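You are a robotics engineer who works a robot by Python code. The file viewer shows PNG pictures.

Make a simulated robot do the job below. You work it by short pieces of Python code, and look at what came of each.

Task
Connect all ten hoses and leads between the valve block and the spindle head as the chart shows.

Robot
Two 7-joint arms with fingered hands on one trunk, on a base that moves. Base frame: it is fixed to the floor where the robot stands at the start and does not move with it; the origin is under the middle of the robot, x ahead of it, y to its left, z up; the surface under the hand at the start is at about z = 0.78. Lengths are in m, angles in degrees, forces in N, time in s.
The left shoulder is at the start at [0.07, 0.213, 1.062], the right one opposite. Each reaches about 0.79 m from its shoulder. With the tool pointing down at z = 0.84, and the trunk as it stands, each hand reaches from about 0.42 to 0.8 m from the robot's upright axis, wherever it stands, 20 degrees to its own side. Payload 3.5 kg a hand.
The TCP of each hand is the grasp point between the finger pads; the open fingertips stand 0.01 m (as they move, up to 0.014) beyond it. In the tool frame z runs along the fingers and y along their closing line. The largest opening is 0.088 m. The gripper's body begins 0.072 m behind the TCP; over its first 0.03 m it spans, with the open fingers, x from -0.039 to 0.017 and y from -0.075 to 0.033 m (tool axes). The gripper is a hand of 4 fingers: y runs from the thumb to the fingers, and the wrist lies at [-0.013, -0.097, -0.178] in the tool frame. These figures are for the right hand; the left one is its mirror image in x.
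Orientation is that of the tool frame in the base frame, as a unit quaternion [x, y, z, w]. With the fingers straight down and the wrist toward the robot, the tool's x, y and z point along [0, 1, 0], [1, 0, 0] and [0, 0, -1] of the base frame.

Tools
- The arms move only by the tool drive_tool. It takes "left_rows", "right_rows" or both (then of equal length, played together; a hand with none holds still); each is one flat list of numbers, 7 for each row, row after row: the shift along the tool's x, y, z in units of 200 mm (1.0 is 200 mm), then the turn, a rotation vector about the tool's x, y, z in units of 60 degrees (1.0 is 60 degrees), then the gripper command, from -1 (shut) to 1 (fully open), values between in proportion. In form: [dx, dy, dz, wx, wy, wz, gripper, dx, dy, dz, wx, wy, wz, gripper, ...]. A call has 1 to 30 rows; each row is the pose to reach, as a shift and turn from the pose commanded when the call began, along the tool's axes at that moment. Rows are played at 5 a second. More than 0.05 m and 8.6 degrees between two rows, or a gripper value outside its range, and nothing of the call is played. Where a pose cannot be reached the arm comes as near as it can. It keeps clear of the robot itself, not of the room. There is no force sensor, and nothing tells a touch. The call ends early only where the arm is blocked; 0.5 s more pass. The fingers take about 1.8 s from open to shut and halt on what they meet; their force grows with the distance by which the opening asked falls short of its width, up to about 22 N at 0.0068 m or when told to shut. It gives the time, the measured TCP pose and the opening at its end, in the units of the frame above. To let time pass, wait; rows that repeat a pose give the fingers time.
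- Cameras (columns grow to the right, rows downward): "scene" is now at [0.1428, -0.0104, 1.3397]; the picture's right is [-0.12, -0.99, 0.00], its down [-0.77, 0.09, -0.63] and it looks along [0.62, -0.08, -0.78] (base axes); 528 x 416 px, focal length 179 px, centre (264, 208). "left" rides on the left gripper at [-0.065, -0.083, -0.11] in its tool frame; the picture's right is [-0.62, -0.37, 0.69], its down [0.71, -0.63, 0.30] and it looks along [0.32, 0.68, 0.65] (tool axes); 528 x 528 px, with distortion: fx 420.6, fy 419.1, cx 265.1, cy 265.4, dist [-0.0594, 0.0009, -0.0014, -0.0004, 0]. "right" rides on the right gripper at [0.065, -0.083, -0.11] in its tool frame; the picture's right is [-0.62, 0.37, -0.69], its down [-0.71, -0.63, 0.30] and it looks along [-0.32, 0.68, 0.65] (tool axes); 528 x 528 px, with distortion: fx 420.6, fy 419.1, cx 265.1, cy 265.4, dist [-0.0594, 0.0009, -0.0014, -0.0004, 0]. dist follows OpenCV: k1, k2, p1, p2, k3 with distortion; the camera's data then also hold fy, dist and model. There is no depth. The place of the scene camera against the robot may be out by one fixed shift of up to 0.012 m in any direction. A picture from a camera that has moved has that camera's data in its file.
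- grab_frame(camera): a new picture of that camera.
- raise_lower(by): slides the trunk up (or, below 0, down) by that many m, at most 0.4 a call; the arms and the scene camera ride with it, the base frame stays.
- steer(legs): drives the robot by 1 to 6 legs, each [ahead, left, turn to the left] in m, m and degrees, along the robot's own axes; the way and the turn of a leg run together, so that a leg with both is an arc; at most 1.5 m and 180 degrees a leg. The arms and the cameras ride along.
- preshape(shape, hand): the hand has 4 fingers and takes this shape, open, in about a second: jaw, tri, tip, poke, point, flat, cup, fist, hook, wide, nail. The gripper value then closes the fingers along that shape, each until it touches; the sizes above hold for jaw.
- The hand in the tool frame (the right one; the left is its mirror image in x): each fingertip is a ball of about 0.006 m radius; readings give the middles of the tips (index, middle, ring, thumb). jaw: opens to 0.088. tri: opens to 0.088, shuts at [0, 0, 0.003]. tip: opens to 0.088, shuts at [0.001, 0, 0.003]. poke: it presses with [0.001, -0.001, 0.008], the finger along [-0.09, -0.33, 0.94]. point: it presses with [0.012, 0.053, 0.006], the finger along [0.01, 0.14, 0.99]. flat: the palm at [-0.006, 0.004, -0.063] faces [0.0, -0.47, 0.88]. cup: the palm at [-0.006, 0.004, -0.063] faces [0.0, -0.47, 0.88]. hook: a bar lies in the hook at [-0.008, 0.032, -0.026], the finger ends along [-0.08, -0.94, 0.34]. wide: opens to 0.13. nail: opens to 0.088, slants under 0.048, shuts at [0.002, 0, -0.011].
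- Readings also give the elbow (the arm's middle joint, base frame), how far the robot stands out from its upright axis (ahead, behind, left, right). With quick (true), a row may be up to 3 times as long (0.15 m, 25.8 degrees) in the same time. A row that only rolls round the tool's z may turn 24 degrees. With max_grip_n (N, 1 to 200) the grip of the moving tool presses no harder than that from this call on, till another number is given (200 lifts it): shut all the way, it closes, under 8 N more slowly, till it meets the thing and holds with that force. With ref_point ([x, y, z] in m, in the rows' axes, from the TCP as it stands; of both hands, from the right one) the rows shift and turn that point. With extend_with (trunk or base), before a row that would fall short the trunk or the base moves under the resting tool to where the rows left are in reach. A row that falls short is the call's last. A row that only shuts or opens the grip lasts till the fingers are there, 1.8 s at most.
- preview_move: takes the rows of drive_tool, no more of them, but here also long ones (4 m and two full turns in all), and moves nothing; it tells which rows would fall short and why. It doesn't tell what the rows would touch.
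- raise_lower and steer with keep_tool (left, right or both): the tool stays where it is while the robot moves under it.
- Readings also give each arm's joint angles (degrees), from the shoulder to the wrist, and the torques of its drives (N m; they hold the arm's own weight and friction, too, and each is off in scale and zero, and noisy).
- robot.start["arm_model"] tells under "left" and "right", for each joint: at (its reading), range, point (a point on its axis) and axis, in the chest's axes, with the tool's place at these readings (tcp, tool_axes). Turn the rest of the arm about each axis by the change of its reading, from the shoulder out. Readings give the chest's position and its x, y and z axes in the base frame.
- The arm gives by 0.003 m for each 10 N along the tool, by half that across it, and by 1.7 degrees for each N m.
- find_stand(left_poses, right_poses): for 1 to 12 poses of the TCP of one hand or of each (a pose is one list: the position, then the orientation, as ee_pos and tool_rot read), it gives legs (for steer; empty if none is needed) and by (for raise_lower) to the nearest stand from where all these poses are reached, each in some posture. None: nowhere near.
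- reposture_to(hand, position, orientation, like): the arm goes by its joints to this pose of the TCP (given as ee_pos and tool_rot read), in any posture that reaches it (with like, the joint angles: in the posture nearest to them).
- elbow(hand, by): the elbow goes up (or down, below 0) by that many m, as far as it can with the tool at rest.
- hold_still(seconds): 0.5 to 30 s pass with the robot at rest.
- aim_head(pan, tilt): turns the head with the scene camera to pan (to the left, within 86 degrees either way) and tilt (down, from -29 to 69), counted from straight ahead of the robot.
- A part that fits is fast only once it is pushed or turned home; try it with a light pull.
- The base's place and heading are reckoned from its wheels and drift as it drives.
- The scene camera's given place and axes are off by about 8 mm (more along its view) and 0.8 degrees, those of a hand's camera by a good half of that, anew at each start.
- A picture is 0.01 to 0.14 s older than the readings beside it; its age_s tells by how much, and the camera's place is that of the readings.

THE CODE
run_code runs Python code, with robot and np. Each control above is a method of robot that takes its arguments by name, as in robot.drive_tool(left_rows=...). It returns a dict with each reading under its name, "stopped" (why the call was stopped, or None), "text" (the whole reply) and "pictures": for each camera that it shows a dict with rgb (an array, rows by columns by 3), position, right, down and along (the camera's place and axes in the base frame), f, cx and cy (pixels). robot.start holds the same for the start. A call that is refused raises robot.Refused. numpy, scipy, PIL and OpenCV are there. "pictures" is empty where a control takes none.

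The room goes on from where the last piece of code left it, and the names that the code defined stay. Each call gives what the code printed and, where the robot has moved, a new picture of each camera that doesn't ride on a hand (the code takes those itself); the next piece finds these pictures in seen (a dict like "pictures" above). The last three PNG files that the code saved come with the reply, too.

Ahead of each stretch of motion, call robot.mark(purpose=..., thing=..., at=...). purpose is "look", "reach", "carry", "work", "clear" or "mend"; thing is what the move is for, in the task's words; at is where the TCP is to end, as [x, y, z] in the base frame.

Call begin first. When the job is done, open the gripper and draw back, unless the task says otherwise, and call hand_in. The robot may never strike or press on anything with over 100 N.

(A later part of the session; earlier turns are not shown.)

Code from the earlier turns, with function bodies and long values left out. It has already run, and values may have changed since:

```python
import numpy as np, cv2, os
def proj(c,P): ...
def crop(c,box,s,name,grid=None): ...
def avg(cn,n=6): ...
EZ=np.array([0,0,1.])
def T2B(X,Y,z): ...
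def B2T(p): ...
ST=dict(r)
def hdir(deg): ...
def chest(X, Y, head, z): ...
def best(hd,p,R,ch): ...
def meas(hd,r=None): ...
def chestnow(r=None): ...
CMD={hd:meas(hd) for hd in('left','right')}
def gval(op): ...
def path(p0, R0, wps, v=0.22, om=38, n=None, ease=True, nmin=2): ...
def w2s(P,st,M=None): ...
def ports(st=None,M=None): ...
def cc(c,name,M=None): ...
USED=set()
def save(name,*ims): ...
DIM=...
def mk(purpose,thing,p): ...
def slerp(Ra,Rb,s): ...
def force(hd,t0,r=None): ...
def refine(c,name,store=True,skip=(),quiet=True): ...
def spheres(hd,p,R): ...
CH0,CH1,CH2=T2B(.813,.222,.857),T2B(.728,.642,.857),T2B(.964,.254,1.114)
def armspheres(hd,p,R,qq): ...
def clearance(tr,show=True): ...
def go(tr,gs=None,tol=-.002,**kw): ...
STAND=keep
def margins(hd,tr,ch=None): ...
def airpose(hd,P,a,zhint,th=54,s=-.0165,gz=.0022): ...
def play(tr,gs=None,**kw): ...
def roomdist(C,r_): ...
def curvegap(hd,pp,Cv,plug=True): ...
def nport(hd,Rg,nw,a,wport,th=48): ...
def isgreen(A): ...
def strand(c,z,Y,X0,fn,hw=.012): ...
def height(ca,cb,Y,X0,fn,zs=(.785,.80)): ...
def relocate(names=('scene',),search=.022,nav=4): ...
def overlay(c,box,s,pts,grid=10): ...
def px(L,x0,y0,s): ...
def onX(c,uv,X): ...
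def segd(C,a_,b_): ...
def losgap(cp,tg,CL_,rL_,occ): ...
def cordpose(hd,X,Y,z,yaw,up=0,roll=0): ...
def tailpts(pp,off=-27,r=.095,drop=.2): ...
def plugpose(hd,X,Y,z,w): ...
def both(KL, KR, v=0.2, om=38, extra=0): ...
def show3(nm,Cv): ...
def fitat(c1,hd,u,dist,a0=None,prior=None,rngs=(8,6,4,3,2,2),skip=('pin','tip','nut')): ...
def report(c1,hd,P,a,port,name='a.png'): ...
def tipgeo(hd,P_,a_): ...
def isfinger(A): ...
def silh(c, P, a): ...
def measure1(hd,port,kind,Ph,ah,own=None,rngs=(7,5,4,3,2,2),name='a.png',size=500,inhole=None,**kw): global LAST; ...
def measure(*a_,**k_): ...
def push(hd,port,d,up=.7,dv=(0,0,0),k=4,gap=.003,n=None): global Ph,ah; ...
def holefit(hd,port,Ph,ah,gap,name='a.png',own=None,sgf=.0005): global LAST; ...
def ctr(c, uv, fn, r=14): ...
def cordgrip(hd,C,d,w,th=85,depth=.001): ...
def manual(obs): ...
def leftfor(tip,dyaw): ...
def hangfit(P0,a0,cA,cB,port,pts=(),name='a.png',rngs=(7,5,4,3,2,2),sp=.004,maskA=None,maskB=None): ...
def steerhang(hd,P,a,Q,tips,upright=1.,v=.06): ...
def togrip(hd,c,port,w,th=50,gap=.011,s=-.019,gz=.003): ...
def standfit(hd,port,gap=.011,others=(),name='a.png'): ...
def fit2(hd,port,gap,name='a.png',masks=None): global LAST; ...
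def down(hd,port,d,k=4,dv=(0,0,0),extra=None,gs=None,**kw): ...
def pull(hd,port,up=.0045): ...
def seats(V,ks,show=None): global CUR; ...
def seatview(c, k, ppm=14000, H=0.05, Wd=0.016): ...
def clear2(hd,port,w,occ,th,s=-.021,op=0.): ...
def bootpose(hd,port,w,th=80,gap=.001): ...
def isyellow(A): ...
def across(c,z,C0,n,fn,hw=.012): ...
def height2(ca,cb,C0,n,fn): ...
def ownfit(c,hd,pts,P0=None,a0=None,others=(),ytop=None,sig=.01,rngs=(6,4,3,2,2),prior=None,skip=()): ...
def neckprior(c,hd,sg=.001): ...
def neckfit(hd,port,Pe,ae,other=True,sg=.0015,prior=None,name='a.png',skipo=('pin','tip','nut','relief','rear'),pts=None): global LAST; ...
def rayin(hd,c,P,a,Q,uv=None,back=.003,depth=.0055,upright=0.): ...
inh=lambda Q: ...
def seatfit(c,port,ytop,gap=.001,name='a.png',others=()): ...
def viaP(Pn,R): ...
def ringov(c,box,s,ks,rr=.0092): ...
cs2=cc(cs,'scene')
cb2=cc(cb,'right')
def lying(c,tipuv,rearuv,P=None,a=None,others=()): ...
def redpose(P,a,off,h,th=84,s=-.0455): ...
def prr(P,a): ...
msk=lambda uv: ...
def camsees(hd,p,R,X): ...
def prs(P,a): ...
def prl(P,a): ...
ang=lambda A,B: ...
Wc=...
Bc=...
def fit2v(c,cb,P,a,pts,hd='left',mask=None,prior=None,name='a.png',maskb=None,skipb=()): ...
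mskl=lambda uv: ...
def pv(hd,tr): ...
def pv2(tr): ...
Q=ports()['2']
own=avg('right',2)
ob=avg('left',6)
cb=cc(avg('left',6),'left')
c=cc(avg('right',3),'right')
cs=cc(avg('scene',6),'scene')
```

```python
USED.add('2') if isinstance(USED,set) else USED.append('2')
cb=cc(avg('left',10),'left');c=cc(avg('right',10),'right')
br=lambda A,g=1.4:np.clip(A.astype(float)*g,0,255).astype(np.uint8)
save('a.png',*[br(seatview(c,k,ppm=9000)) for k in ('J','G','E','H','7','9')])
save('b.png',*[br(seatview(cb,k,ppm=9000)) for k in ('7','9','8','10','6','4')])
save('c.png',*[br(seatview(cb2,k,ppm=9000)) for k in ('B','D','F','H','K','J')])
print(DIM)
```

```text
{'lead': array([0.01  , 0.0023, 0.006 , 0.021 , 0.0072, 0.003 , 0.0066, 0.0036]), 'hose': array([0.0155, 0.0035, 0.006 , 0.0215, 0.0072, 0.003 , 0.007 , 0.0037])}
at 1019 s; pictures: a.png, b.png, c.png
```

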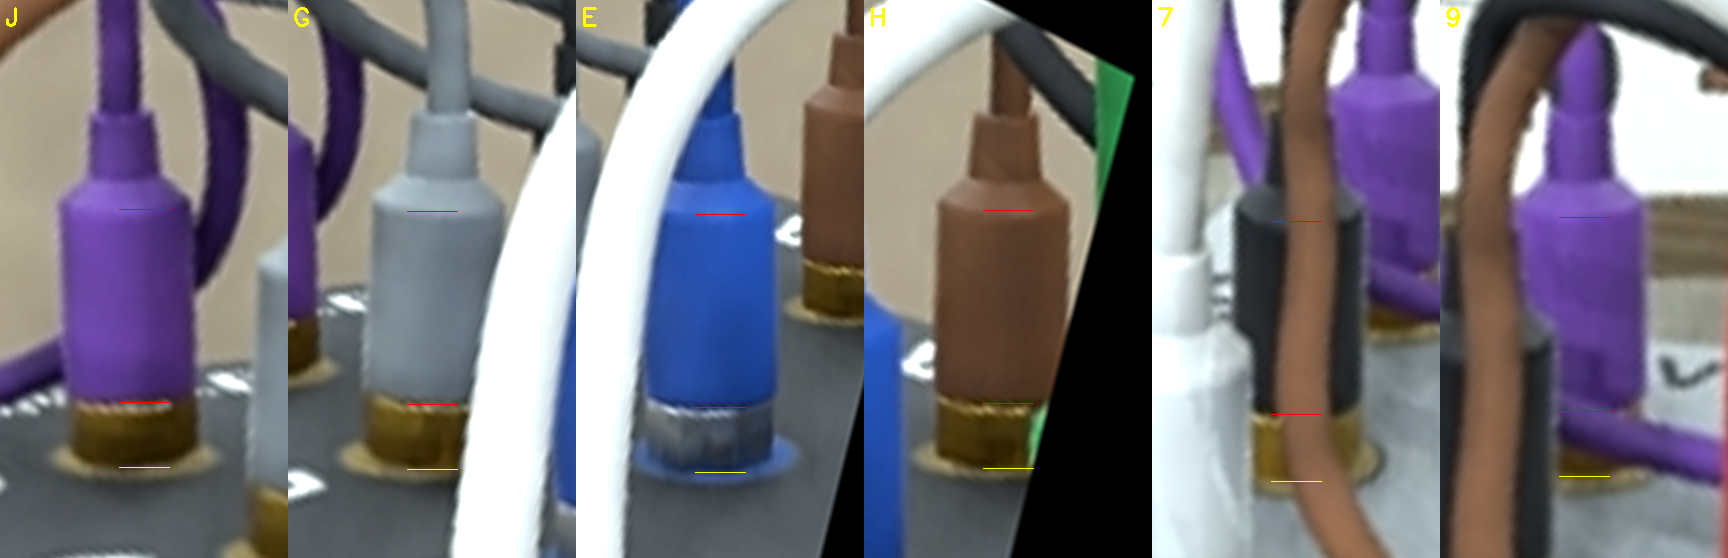

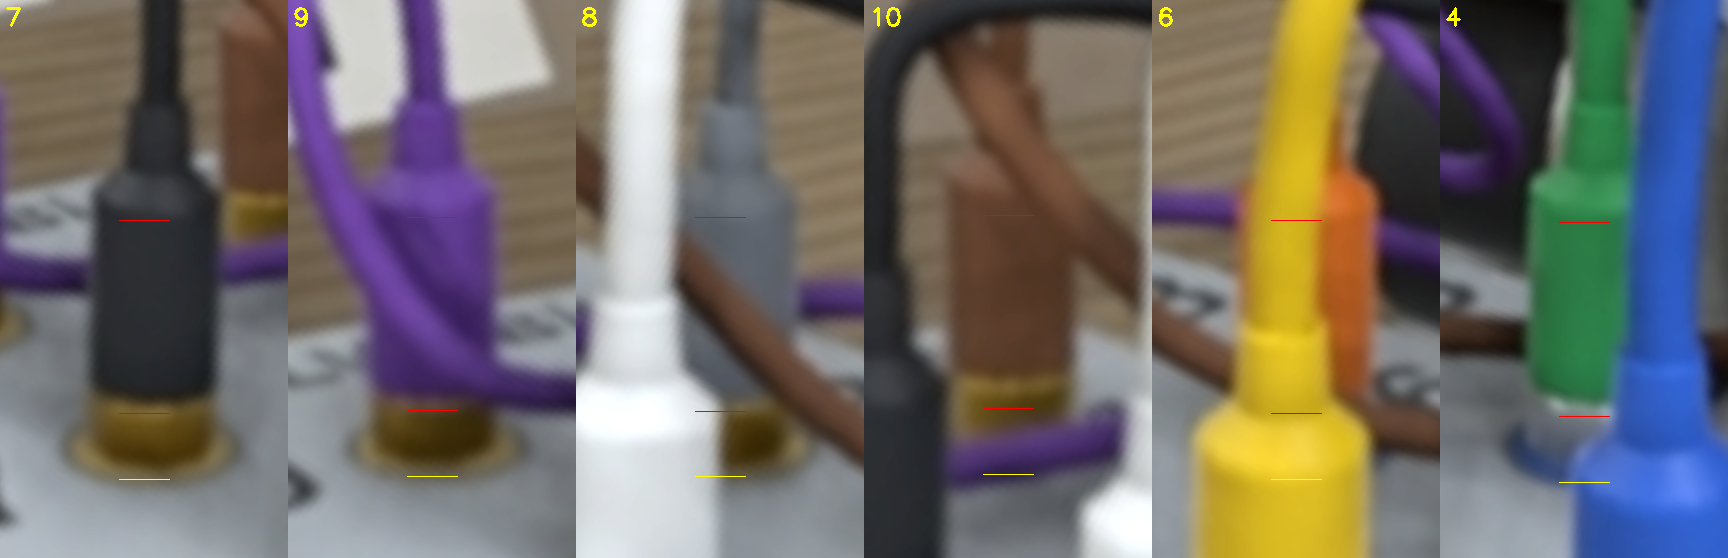

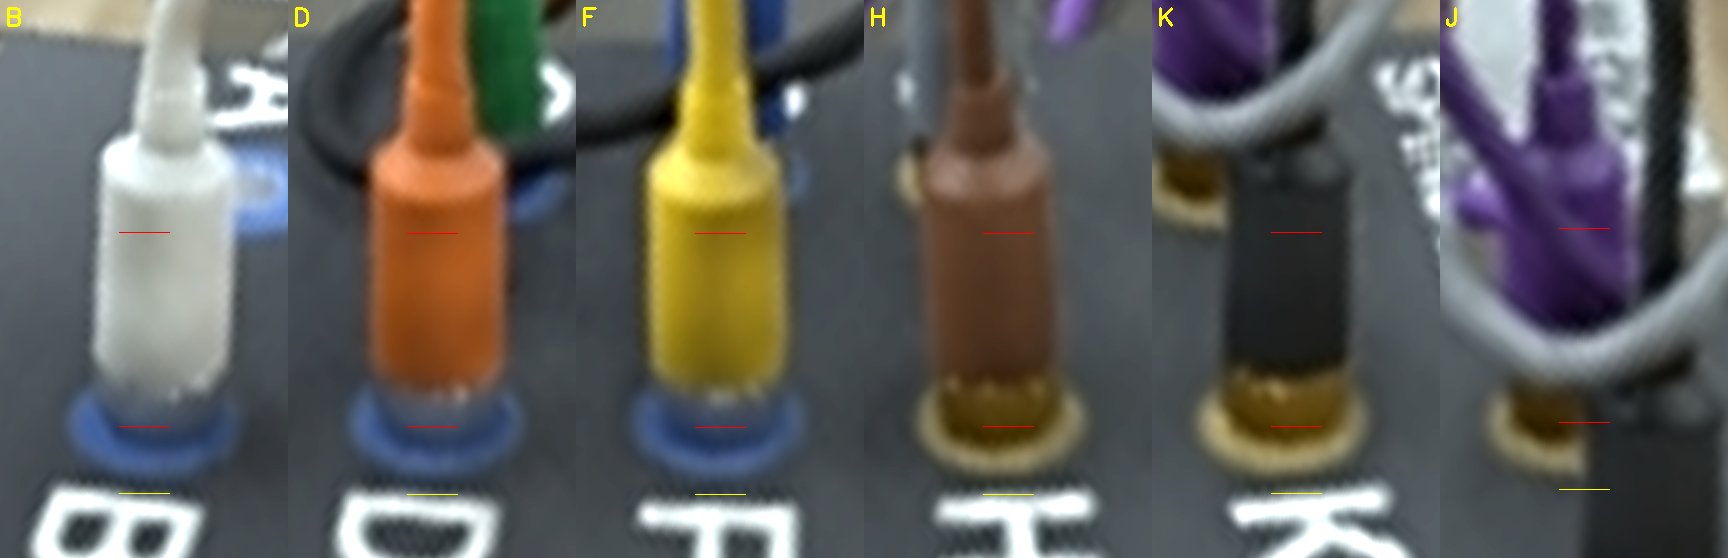

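```python
print([B2T(w2s(x,STAND)).round(3) for x in (CH0,CH1,CH2)],CH0,CH1,CH2)
cs=cc(avg('scene',12),'scene')
save('a.png',br(crop(cb,(320,130,528,340),5,None,grid=20)))
save('b.png',crop(cs,(185,125,265,195),12,None,grid=10))
save('c.png',crop(cs2,(120,170,220,240),10,None,grid=10))
for k in ('7','8','9','10'):print(k,proj(cb,ports()[k]+[0,0,.035]).round(),proj(cs,ports()[k]+[0,0,.035]).round(),proj(cs2,ports()[k]+[0,0,.035]).round())
```

```text
[array([0.804, 0.23 , 0.857]), array([0.712, 0.648, 0.857]), array([0.954, 0.265, 1.114])] [ 0.8422 -0.0313  0.857 ] [0.8867 0.3949 0.857 ] [ 0.9958 -0.0459  1.114 ]
7 [397. 218.] [206. 164.] [145. 203.]
8 [433. 259.] [219. 163.] [160. 202.]
9 [392. 186.] [207. 158.] [150. 193.]
10 [426. 224.] [220. 157.] [164. 193.]
at 1019 s; pictures: a.png, b.png, c.png
```

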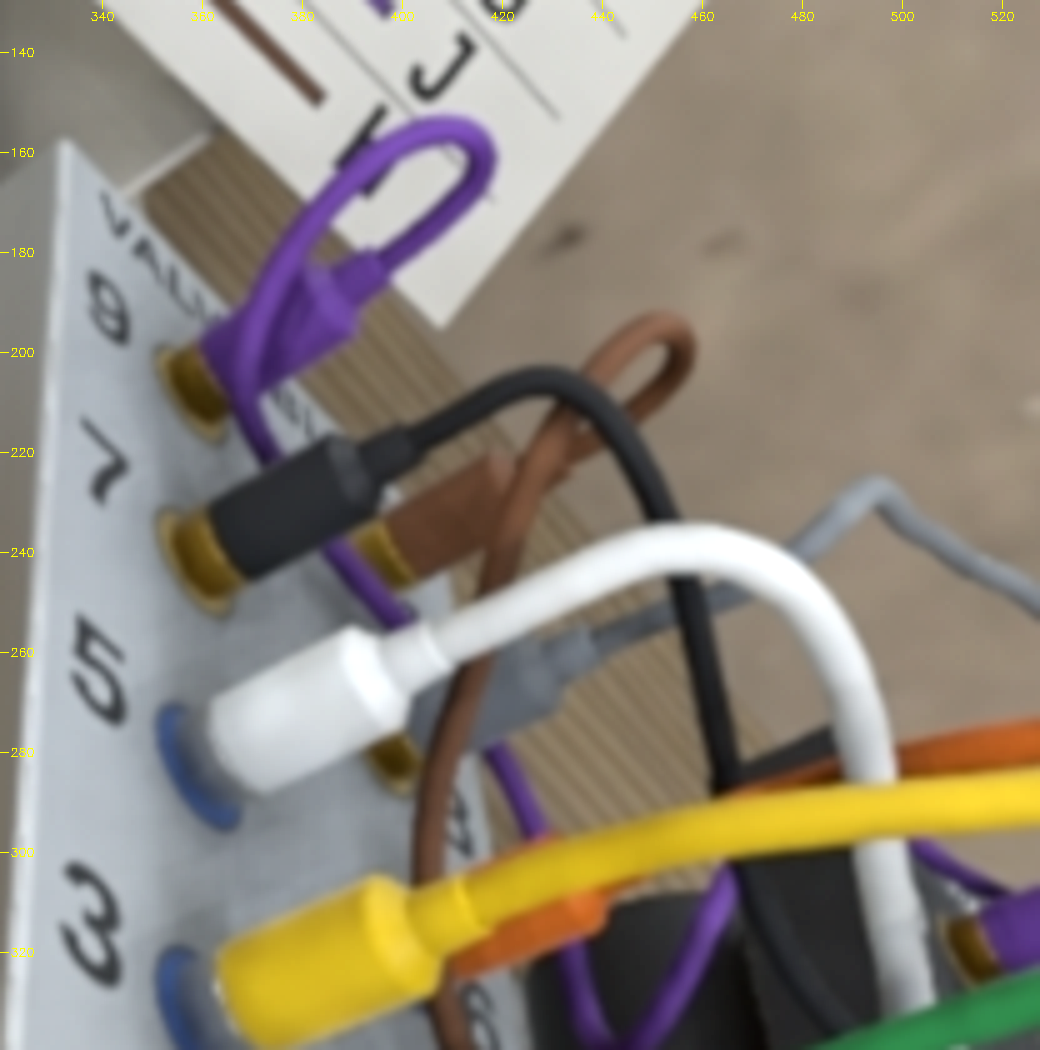

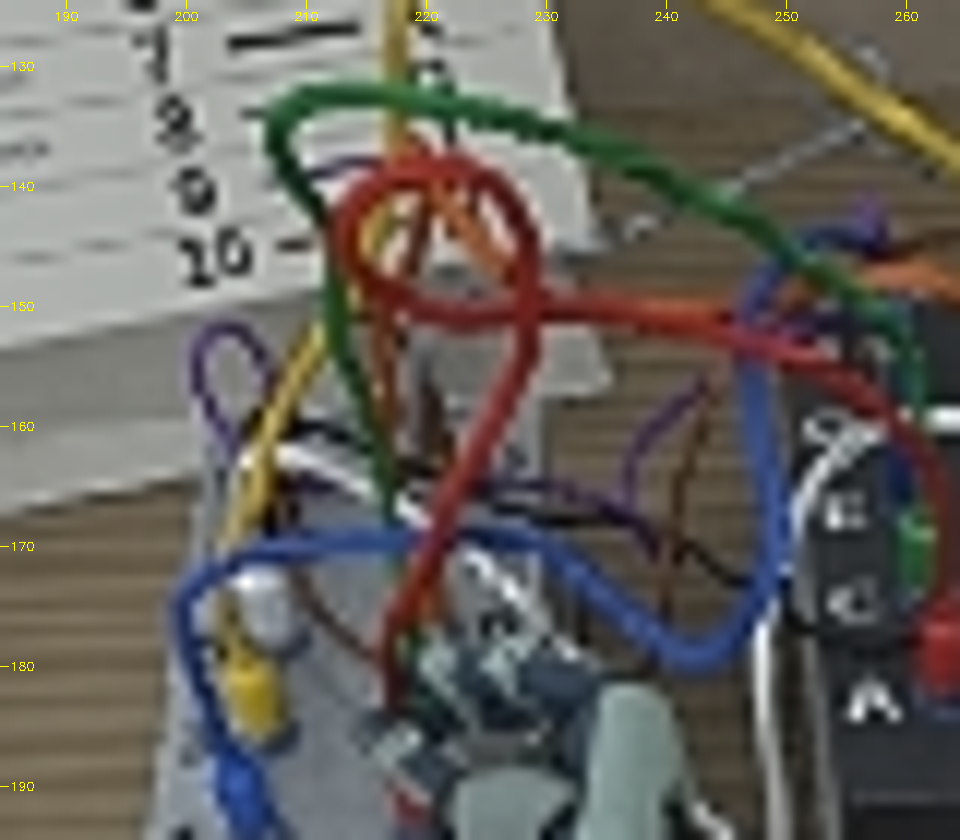

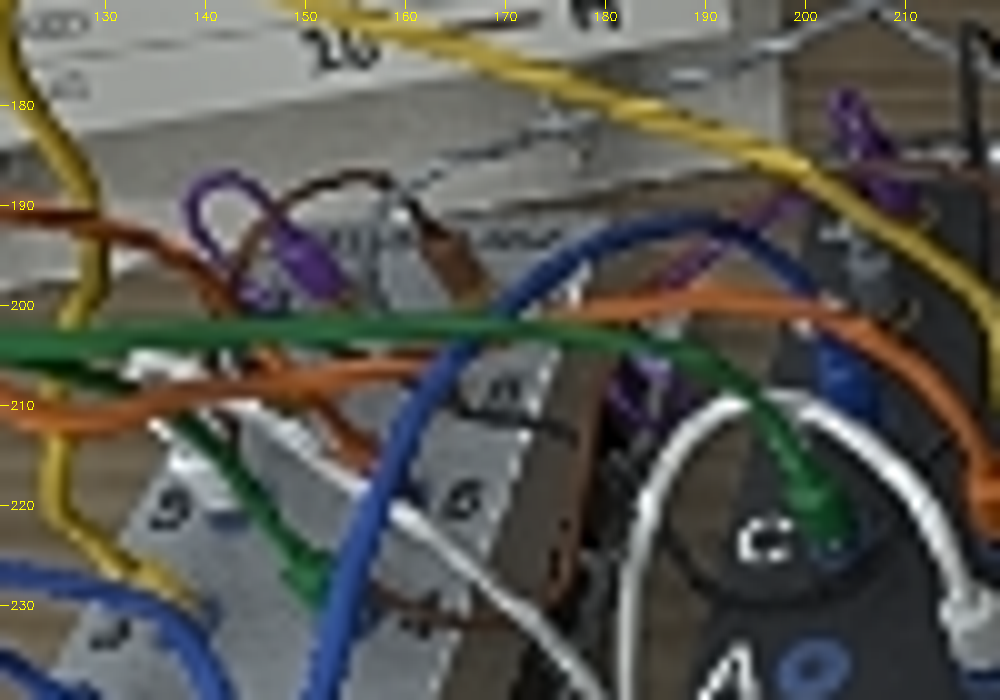

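```python
seats([cb],['2','1','3','5','7','9','10'],show='a.png')
Q10=ports()['10'];ch=chestnow()
for th in (35,45,55,70):
  for w in (-45,-60,-75,-90,-105):
    p,R=airpose('left',Q10+[0,0,.002],-EZ,hdir(w),th=th,s=-.040,gz=.001)
    out=[]
    for st in (None,(-.06,.18,0),(.0,.2,0)):
        m_,q=best('left',p,R,ch if st is None else chest(*st,1.06));out.append(m_ and round(m_))
    U=set(USED);USED.discard('10') if isinstance(USED,set) else USED.remove('10')
    d=roomdist(*spheres('left',p,R));(USED.add('10') if isinstance(USED,set) else USED.append('10'))
    print(th,w,out,{k:round(v*1e3) for k,v in d.items() if v<.04})
```

```text
2 gap 1.3 tilt [-0.7  1.5] [48]
1 gap 1.2 tilt [-0.7  2.5] [49]
3 gap 1.4 tilt [-0.3  2.7] [49]
5 gap 1.9 tilt [ 3.  -0.9] [49]
7 gap 1.3 tilt [-0.8  2.7] [49]
9 gap 2.0 tilt [ 0.2 -1.5] [45]
10 gap 4.2 tilt [-0.5  0.1] [44]
35 -45 [13, 34, 34] {'valve': 30, 'plugs': 8}
35 -60 [21, 41, 44] {'valve': 30, 'plugs': 8}
35 -75 [None, 44, 51] {'valve': 30, 'plugs': 10}
35 -90 [None, 43, 52] {'valve': 30, 'plugs': 12}
35 -105 [None, 28, 49] {'valve': 30, 'plugs': 13}
45 -45 [28, 42, 40] {'valve': 29, 'plugs': 3}
45 -60 [32, 48, 51] {'valve': 29, 'plugs': 1}
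45 -75 [None, 49, 56] {'valve': 29, 'plugs': 5}
45 -90 [None, 47, 56] {'valve': 29, 'plugs': 7}
45 -105 [None, 9, 51] {'valve': 29, 'plugs': 11}
55 -45 [36, 48, 46] {'valve': 28, 'plugs': -2}
55 -60 [38, 53, 47] {'valve': 28, 'plugs': -5}
55 -75 [None, 53, 55] {'valve': 28, 'plugs': 0}
55 -90 [None, 49, 58] {'valve': 28, 'plugs': 0}
55 -105 [None, None, 53] {'valve': 28, 'plugs': 7}
70 -45 [42, 53, 43] {'valve': 22, 'plugs': -6}
70 -60 [42, 56, 47] {'valve': 22, 'plugs': -9}
70 -75 [None, 56, 56] {'valve': 22, 'plugs': -2}
70 -90 [None, 41, 60] {'valve': 22, 'plugs': -2}
70 -105 [None, None, 48] {'valve': 22, 'plugs': 5}
at 1019 s; pictures: none, as the robot has not moved
```

```python
def usedwo(k):
    class W:
        def __enter__(s):(USED.discard(k) if isinstance(USED,set) else USED.remove(k))
        def __exit__(s,*a):(USED.add(k) if isinstance(USED,set) else USED.append(k))
    return W()
QB=ports()['B'];ch=chestnow()
with usedwo('B'):
  for w in (40,50,60,70):
    p,R=airpose('right',QB+[0,0,.0022],-EZ,hdir(w),th=80,s=-.043,gz=.001);m_,q=best('right',p,R,ch)
    print(w,round(m_),{k:round(v*1e3) for k,v in roomdist(*armspheres('right',p-[0,0,.012],R,q)).items() if v<.03})
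WB=52;pB,RB=airpose('right',QB+[0,0,.0022],-EZ,hdir(WB),th=80,s=-.043,gz=.001)
p0,R0_=CMD['right'];p0u=p0-[0,0,.002]
pPre=pB-hdir(WB)*.035+[0,0,.003]
tr=[(p0u,R0_)]*2+path(p0u,R0_,[(p0u-hdir(54)*.045+[0,0,.006],R0_),(T2B(.412,.20,.935),slerp(R0_,RB,.4)),(T2B(.412,.10,.952),RB),(T2B(.432,.048,.948),RB),(pPre,RB)],v=.16)
with usedwo('2'):clearance({'right':tr})
print(pv('right',tr),margins('right',tr));print([curvegap('right',pp,Bc[:,:3]-[0,0,.008],False) for pp in tr]);print([curvegap('right',pp,Wc[2:,:3],False) for pp in tr])
```

```text
40 31 {'spindle': 9, 'plugs': 19}
50 33 {'spindle': 9, 'plugs': 16}
60 37 {'spindle': 10, 'plugs': 14}
70 42 {'spindle': 10, 'plugs': 12}
rows 14 near: {'r-valve': (21, 0), 'r-spindle': (3, 4), 'r-plugs': (18, 0)}
ok [36, 36, 37, 40, 35, 27, 24, 23, 19, 17, 18, 21, 25, 27]
[22, 22, 30, 50, 58, 51, 52, 47, 57, 76, 101, 123, 128, 123]
[20, 20, 16, 3, 8, 24, 36, 46, 63, 60, 56, 63, 57, 53]
at 1019 s; pictures: scene
```

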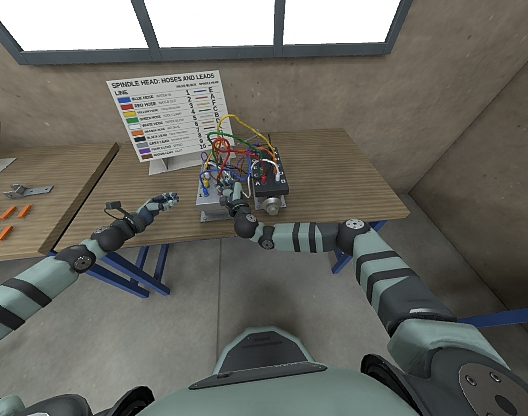

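```python
tr=[(p0u,R0_)]*2+path(p0u,R0_,[(p0u-hdir(40)*.04+[0,0,.014],R0_),(T2B(.408,.205,.948),slerp(R0_,RB,.4)),(T2B(.412,.10,.955),RB),(T2B(.432,.048,.948),RB),(pPre,RB)],v=.15)
with usedwo('2'):w_=clearance({'right':tr})
print([curvegap('right',pp,Bc[:,:3]-[0,0,.008],False) for pp in tr])
assert min(v for v,i in w_.values())>.008
mk('reach','white hose plug at B',pPre)
r=go({'right':tr},{'right':[gval(.024)]*len(tr)},tol=-.01)
CUR='white'
c=cc(avg('right',6),'right');cb=cc(avg('left',8),'left')
save('a.png',c['rgb'],cb['rgb'])
save('b.png',*[br(seatview(c,k,ppm=9000),1.2) for k in ('A','B','C','D')],*[br(seatview(cb,k,ppm=9000)) for k in ('2','1')])
```

```text
rows 15 near: {'r-valve': (21, 0), 'r-spindle': (19, 4), 'r-plugs': (18, 0)}
[22, 22, 27, 44, 45, 36, 38, 38, 43, 58, 79, 104, 124, 128, 123]
rows 15 near: {'r-valve': (21, 0), 'r-spindle': (19, 4), 'r-plugs': (6, 0)}
at 1022 s; pictures: scene, a.png, b.png
```

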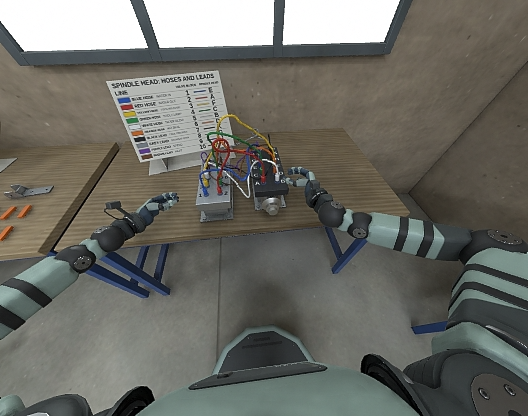

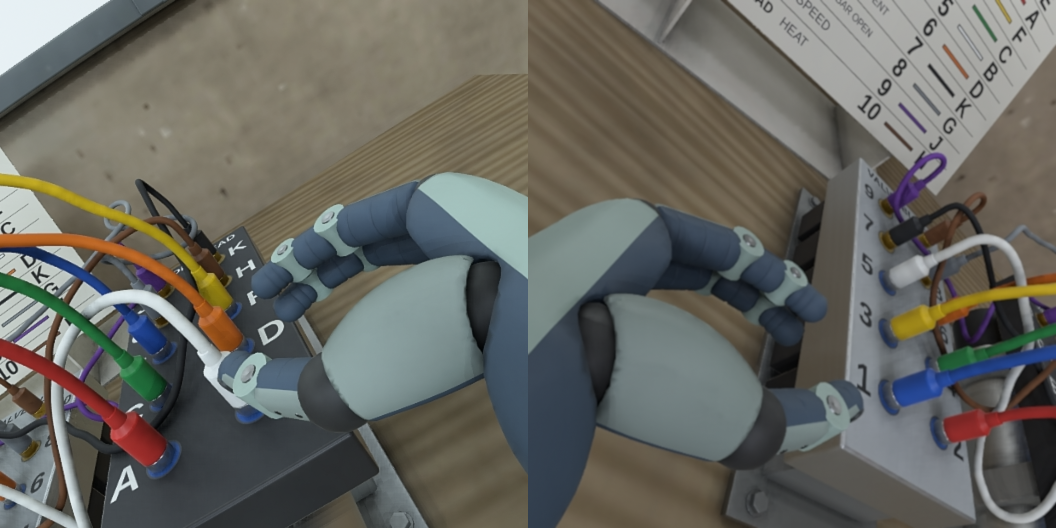

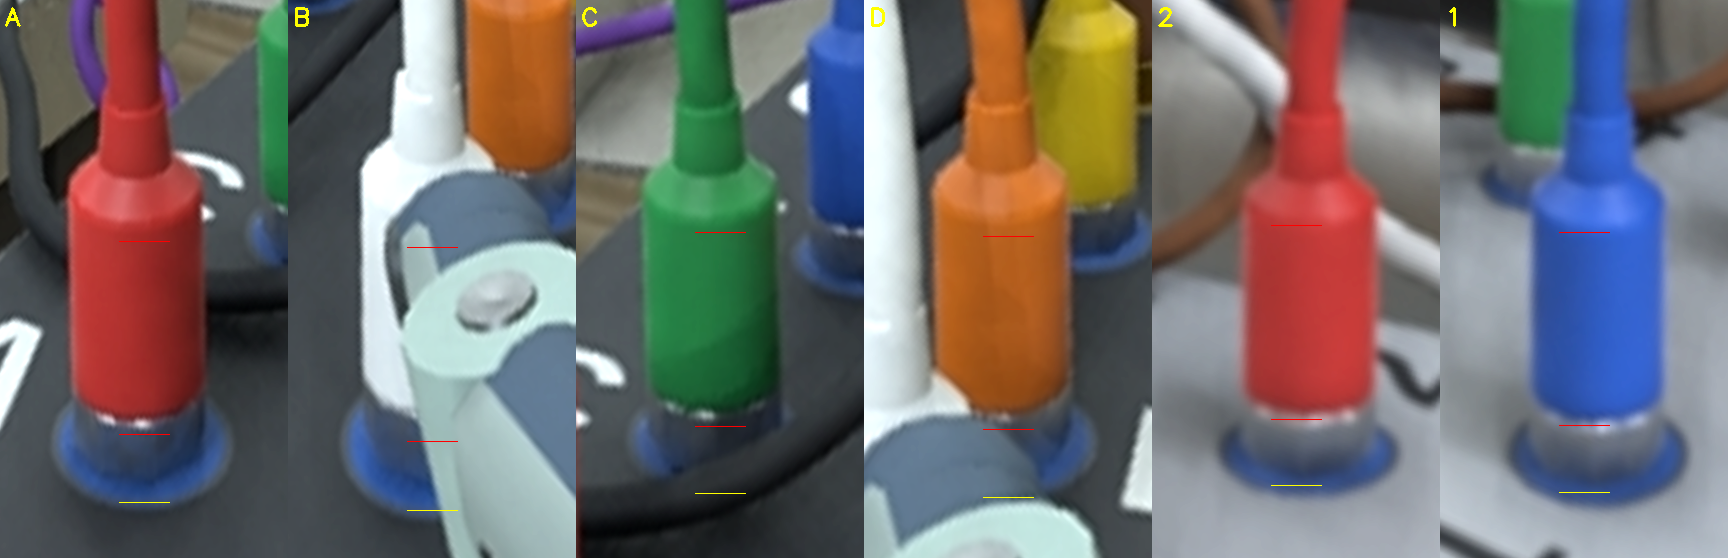

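```python
p0,R0_=CMD['right'];pB2=pB+T2B(.0008,0,0)
tr=path(p0,R0_,[(pB2,RB)],v=.06)
n=len(tr);tr=tr+[(pB2,RB)]*4
gs=[gval(.024)]*(n-1)+[gval(.018),gval(.011),gval(.004),-1,-1]
mk('reach','white hose plug at B',pB2)
r=play({'right':tr},{'right':gs},max_grip_n=18)
t0=np.array(ST['right_joint torques'])
print(r['right_opening'],np.array(r['right_fingertips']),(meas('right')[0]-pB2)*1e3)
c=cc(avg('right',3),'right')
save('a.png',crop(c,(120,230,400,510),2.2,None,grid=20),*[br(seatview(c,k,ppm=9000),1.2) for k in ('A','B','C')])
```

```text
0.0053 [[ 0.007   0.0086  0.0024]
 [-0.007   0.0082  0.0036]
 [-0.0215 -0.0054 -0.0541]
 [-0.0005 -0.0068  0.0021]] [-0.8949  0.9806  0.8724]
at 1026 s; pictures: scene, a.png
```

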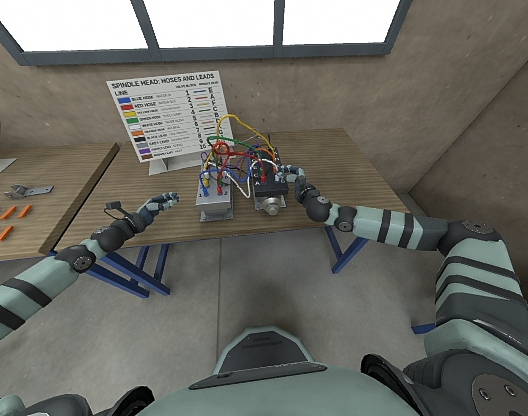

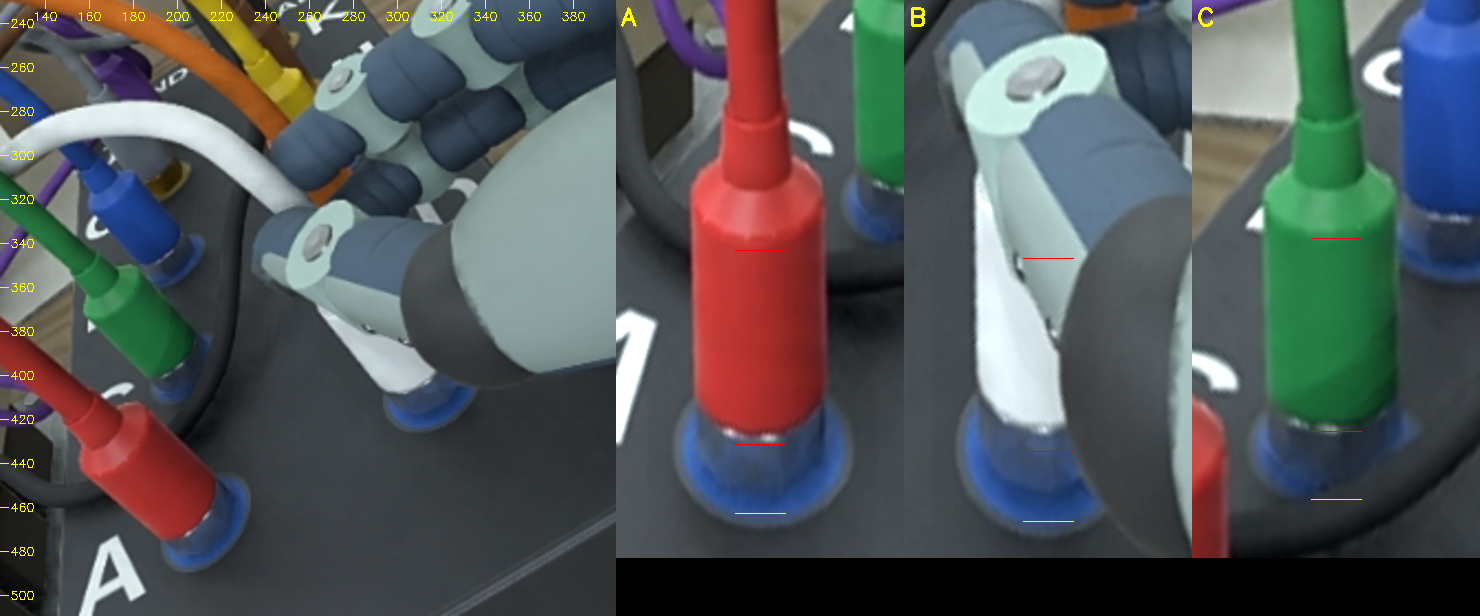

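```python
down('right','B',.0125,k=5)
print((meas('right')[0]-CMD['right'][0])*1e3)
c=cc(avg('right',3),'right')
save('a.png',crop(c,(120,230,400,510),2.0,None,grid=20),*[br(seatview(c,k,ppm=9000),1.2) for k in ('A','B','C')])
```

```text
F [-0.8 -1.2 13.2] 0.0039
[-1.6949  1.2806  8.8724]
at 1027 s; pictures: scene, a.png
```

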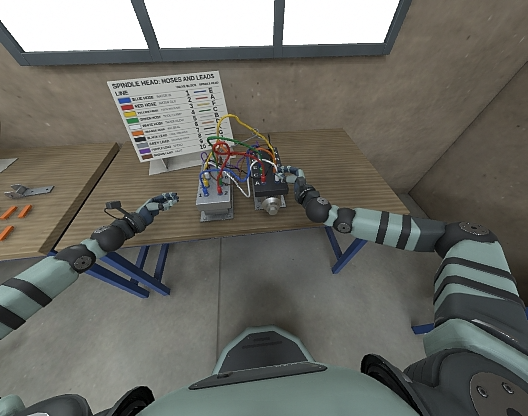

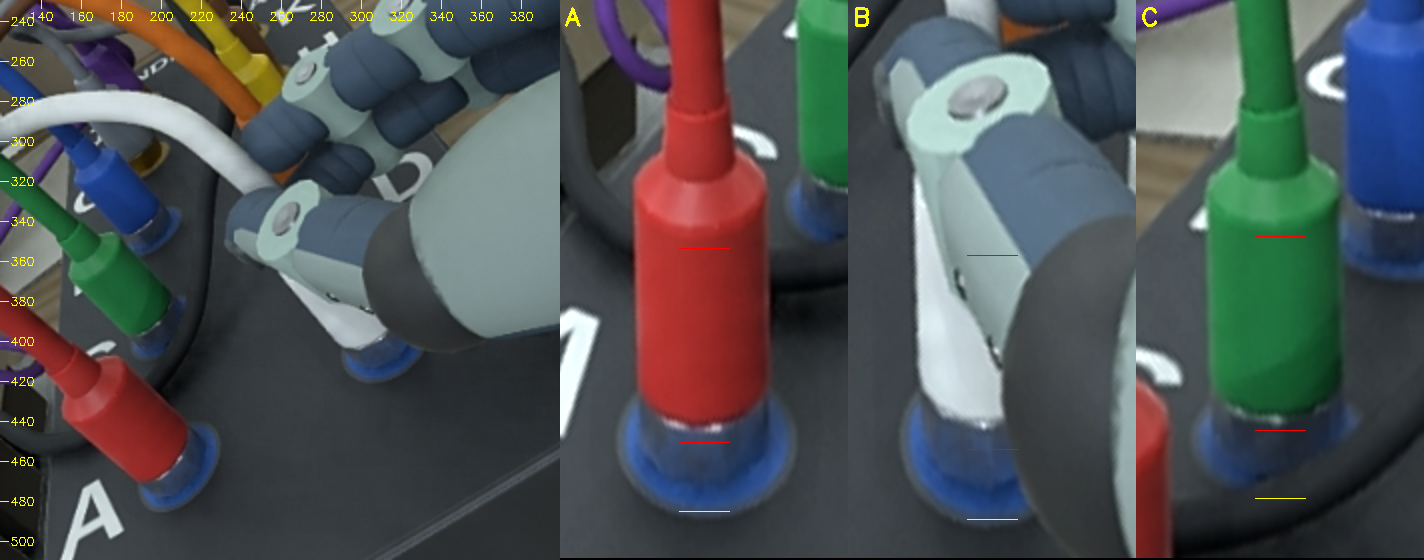

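```python
down('right','B',.005,k=3)
print((meas('right')[0]-CMD['right'][0])*1e3)
c=cc(avg('right',3),'right')
save('a.png',crop(c,(120,230,400,510),2.0,None,grid=20),*[br(seatview(c,k,ppm=9000),1.2) for k in ('A','B','C')])
```

```text
F [-3.  -2.1 20.1] 0.0037
[-0.7949 -0.2194 11.9724]
at 1028 s; pictures: scene, a.png
```

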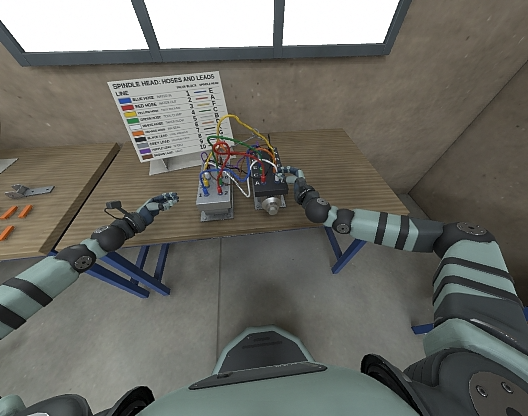

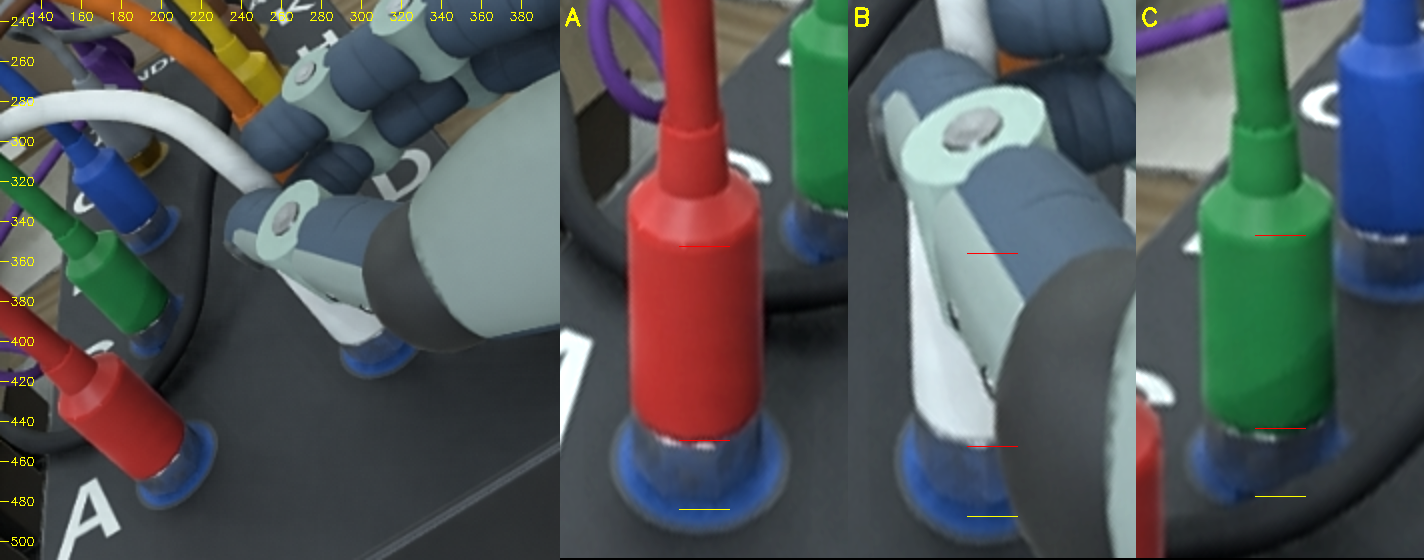

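```python
down('right','B',.003,k=2,dv=(-.0005,-.0005,0))
print((meas('right')[0]-CMD['right'][0])*1e3)
c=cc(avg('right',4),'right')
save('a.png',*[br(seatview(c,k,ppm=14000)[400:],1.2) for k in ('A','B','C')])
```

```text
F [-0.9 -1.2 20.4] 0.0017
[-1.8683  0.0082 13.0724]
at 1029 s; pictures: scene, a.png
```

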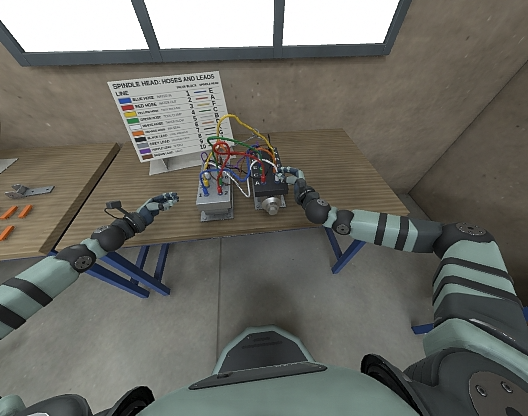

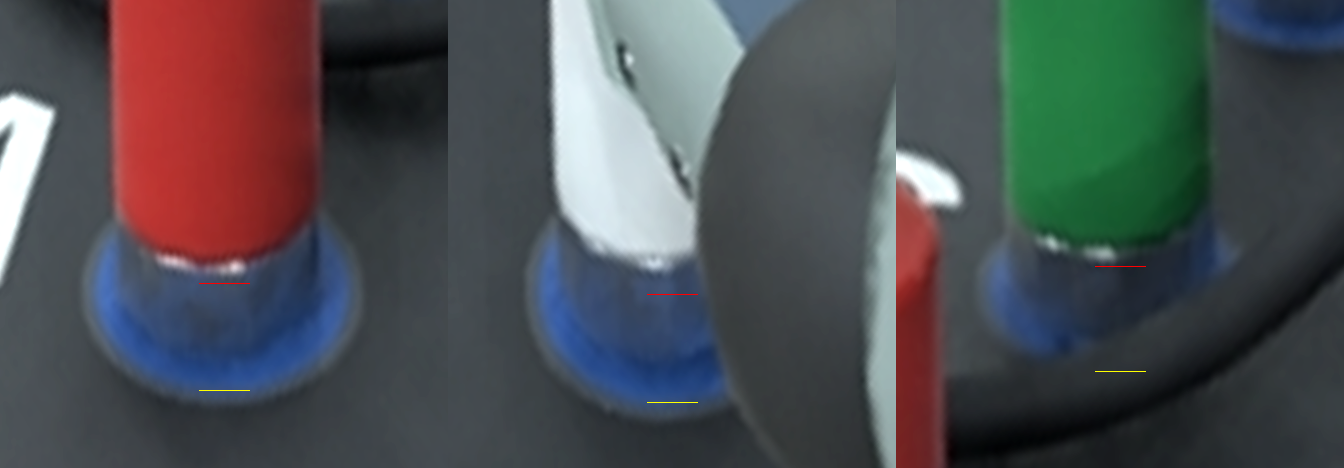

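```python
print(np.array(ST['right_fingertips']))
c=cc(avg('right',10),'right');cs=cc(avg('scene',6),'scene')
save('a.png',crop(c,(200,260,380,440),5,None,grid=20),crop(cs,(255,155,315,215),15,None,grid=10))
def prof(c,k,ppm=20000):
    A=seatview(c,k,ppm=ppm,H=.016,Wd=.012);return A
save('b.png',*[br(prof(c,k),1.3) for k in ('A','B','E')])
for k in 'ABE':
    d=ports()[k]-c['position'];print(k,-d[2]/np.hypot(*d[:2]),np.linalg.norm(d))
```

```text
[[ 0.0087  0.0082  0.0043]
 [-0.0052  0.0067  0.0032]
 [-0.0208 -0.0043 -0.0546]
 [ 0.0029 -0.0065  0.002 ]]
A 0.8101446256039836 0.18803717766253783
B 0.9129579699934266 0.17556093039302828
E 0.5205219200415149 0.2563762018380593
at 1029 s; pictures: a.png, b.png
```

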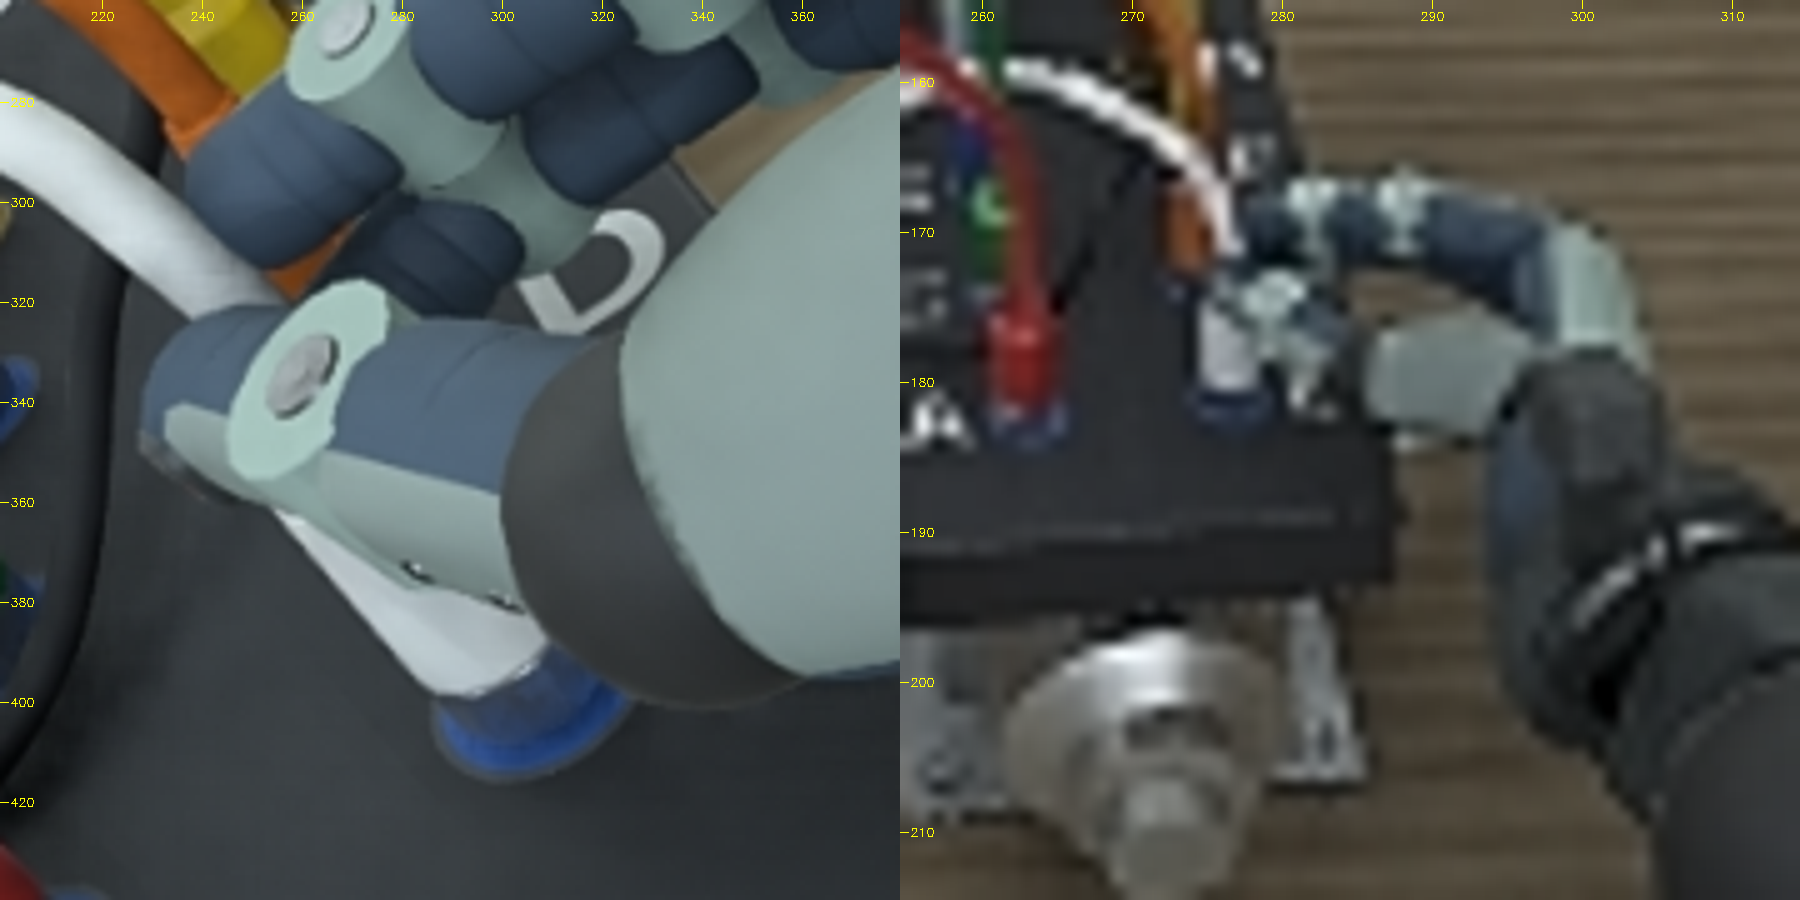

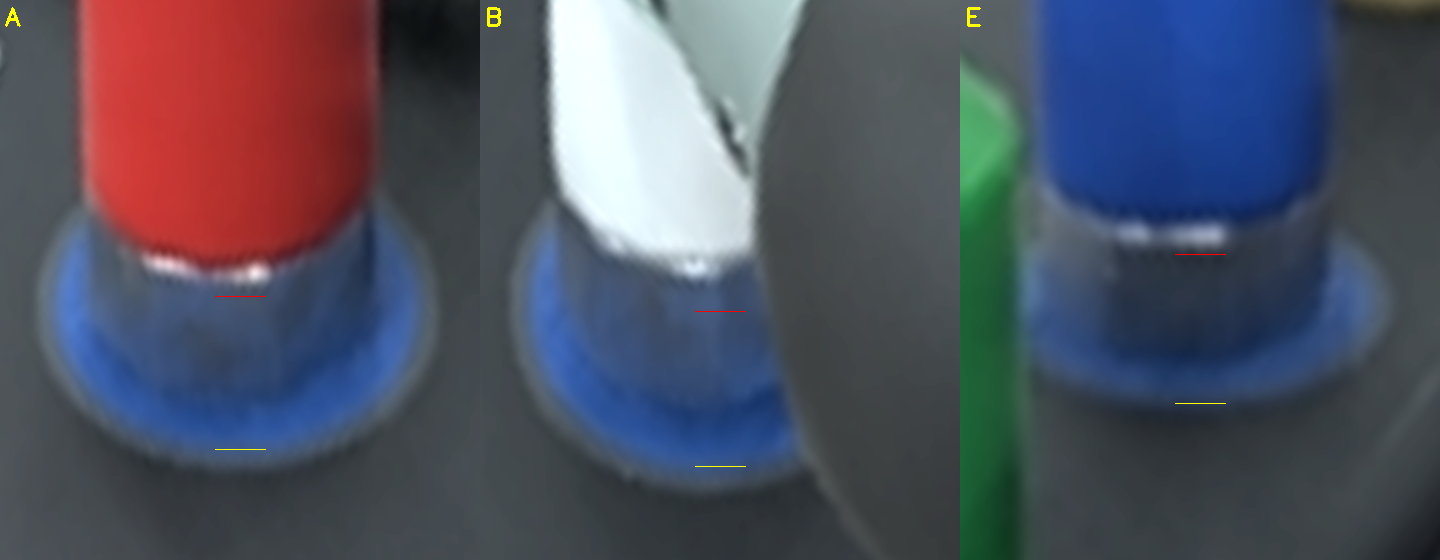

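```python
p0,R0_=CMD['right'];f=hdir(WB);s_=hdir(WB+90)
offs=[(.002,0,.001),(0,.002,.002),(-.002,0,.003),(0,-.002,.004),(0,0,.004)]
tr=[(p0+f*u+s_*v-[0,0,w],R0_) for u,v,w in offs]
mk('work','white hose home in port B',tr[-1][0])
r=play({'right':tr},max_grip_n=22)
print(force('right',t0),r['right_opening'],(meas('right')[0]-CMD['right'][0])*1e3,np.array(r['right_fingertips']))
c=cc(avg('right',8),'right')
save('b.png',*[br(prof(c,k),1.3) for k in ('A','B','E')])
for k in 'ABE':
    d=ports()[k]-c['position'];print(k,-d[2]/np.hypot(*d[:2]),np.linalg.norm(d))
```

```text
[ 0.6 -1.5 28.5] 0.0003 [-1.1683  0.2082 19.2724] [[ 0.0079  0.0075  0.0037]
 [-0.0081  0.0066  0.003 ]
 [-0.0212 -0.0038 -0.0539]
 [ 0.0029 -0.0065  0.0027]]
A 0.7753565705358942 0.18586653599511874
B 0.8784493228847156 0.17256992062754933
E 0.5000552478045951 0.2546547349546618
at 1031 s; pictures: scene, b.png
```

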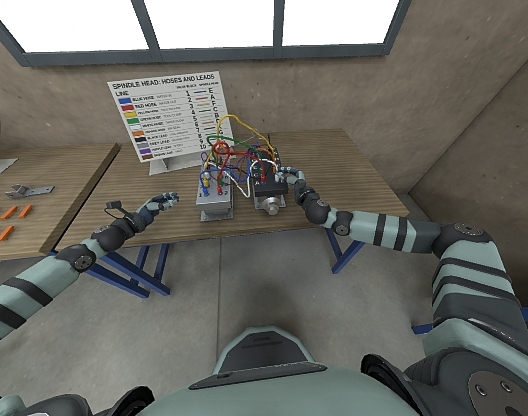

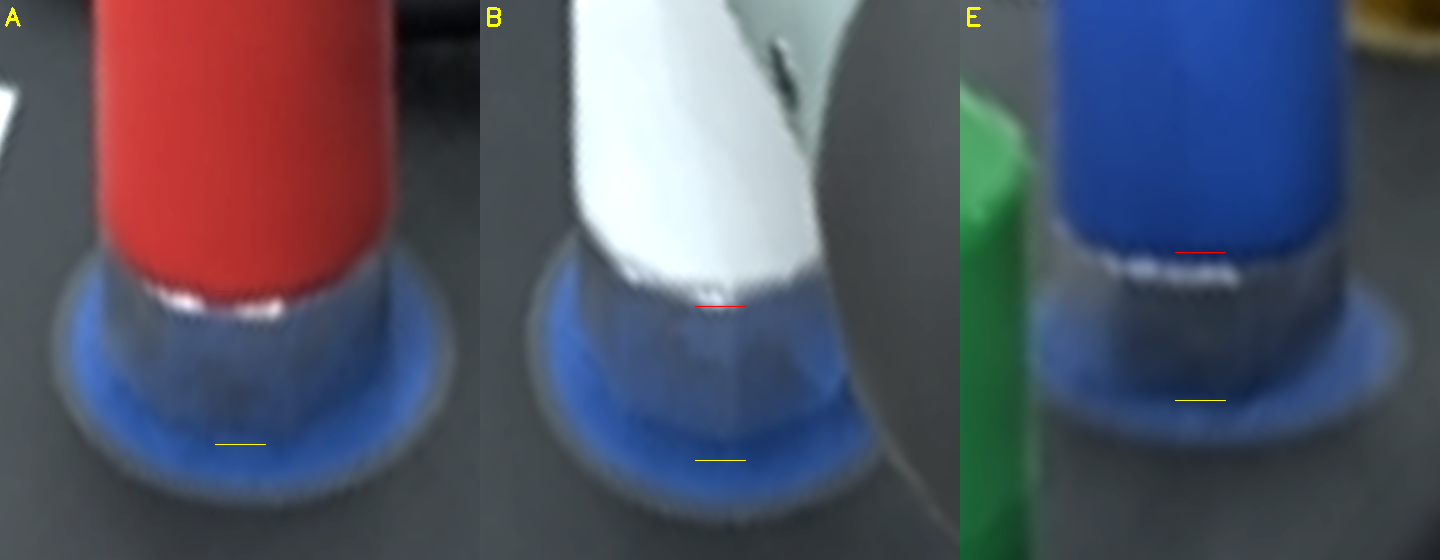

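```python
p1,R1_=CMD['right'];pm=meas('right')[0];p2=p1.copy();p2[2]=pB2[2]+.001
mk('work','white hose in port B, light pull',p2)
r=play({'right':path(p1,R1_,[(p2,R1_)],n=5)},max_grip_n=18)
print(force('right',t0),r['right_opening'],(meas('right')[0]-CMD['right'][0])*1e3,np.array(r['right_fingertips']))
c=cc(avg('right',8),'right')
save('b.png',*[br(prof(c,k),1.3) for k in ('A','B','E')])
for k in 'ABE':
    d=ports()[k]-c['position'];print(k,-d[2]/np.hypot(*d[:2]),np.linalg.norm(d))
```

```text
[-0.2 -2.2 -5.4] 0.0001 [-0.3683 -2.8918 -4.2276] [[ 0.0079  0.0059  0.0047]
 [-0.0074  0.0036  0.0027]
 [-0.0212 -0.0038 -0.0539]
 [ 0.0048 -0.0087  0.0044]]
A 0.8783510380803172 0.18958287509283883
B 0.9938474308996624 0.17748527270695
E 0.5594739166927323 0.256254309579787
at 1032 s; pictures: scene, b.png
```

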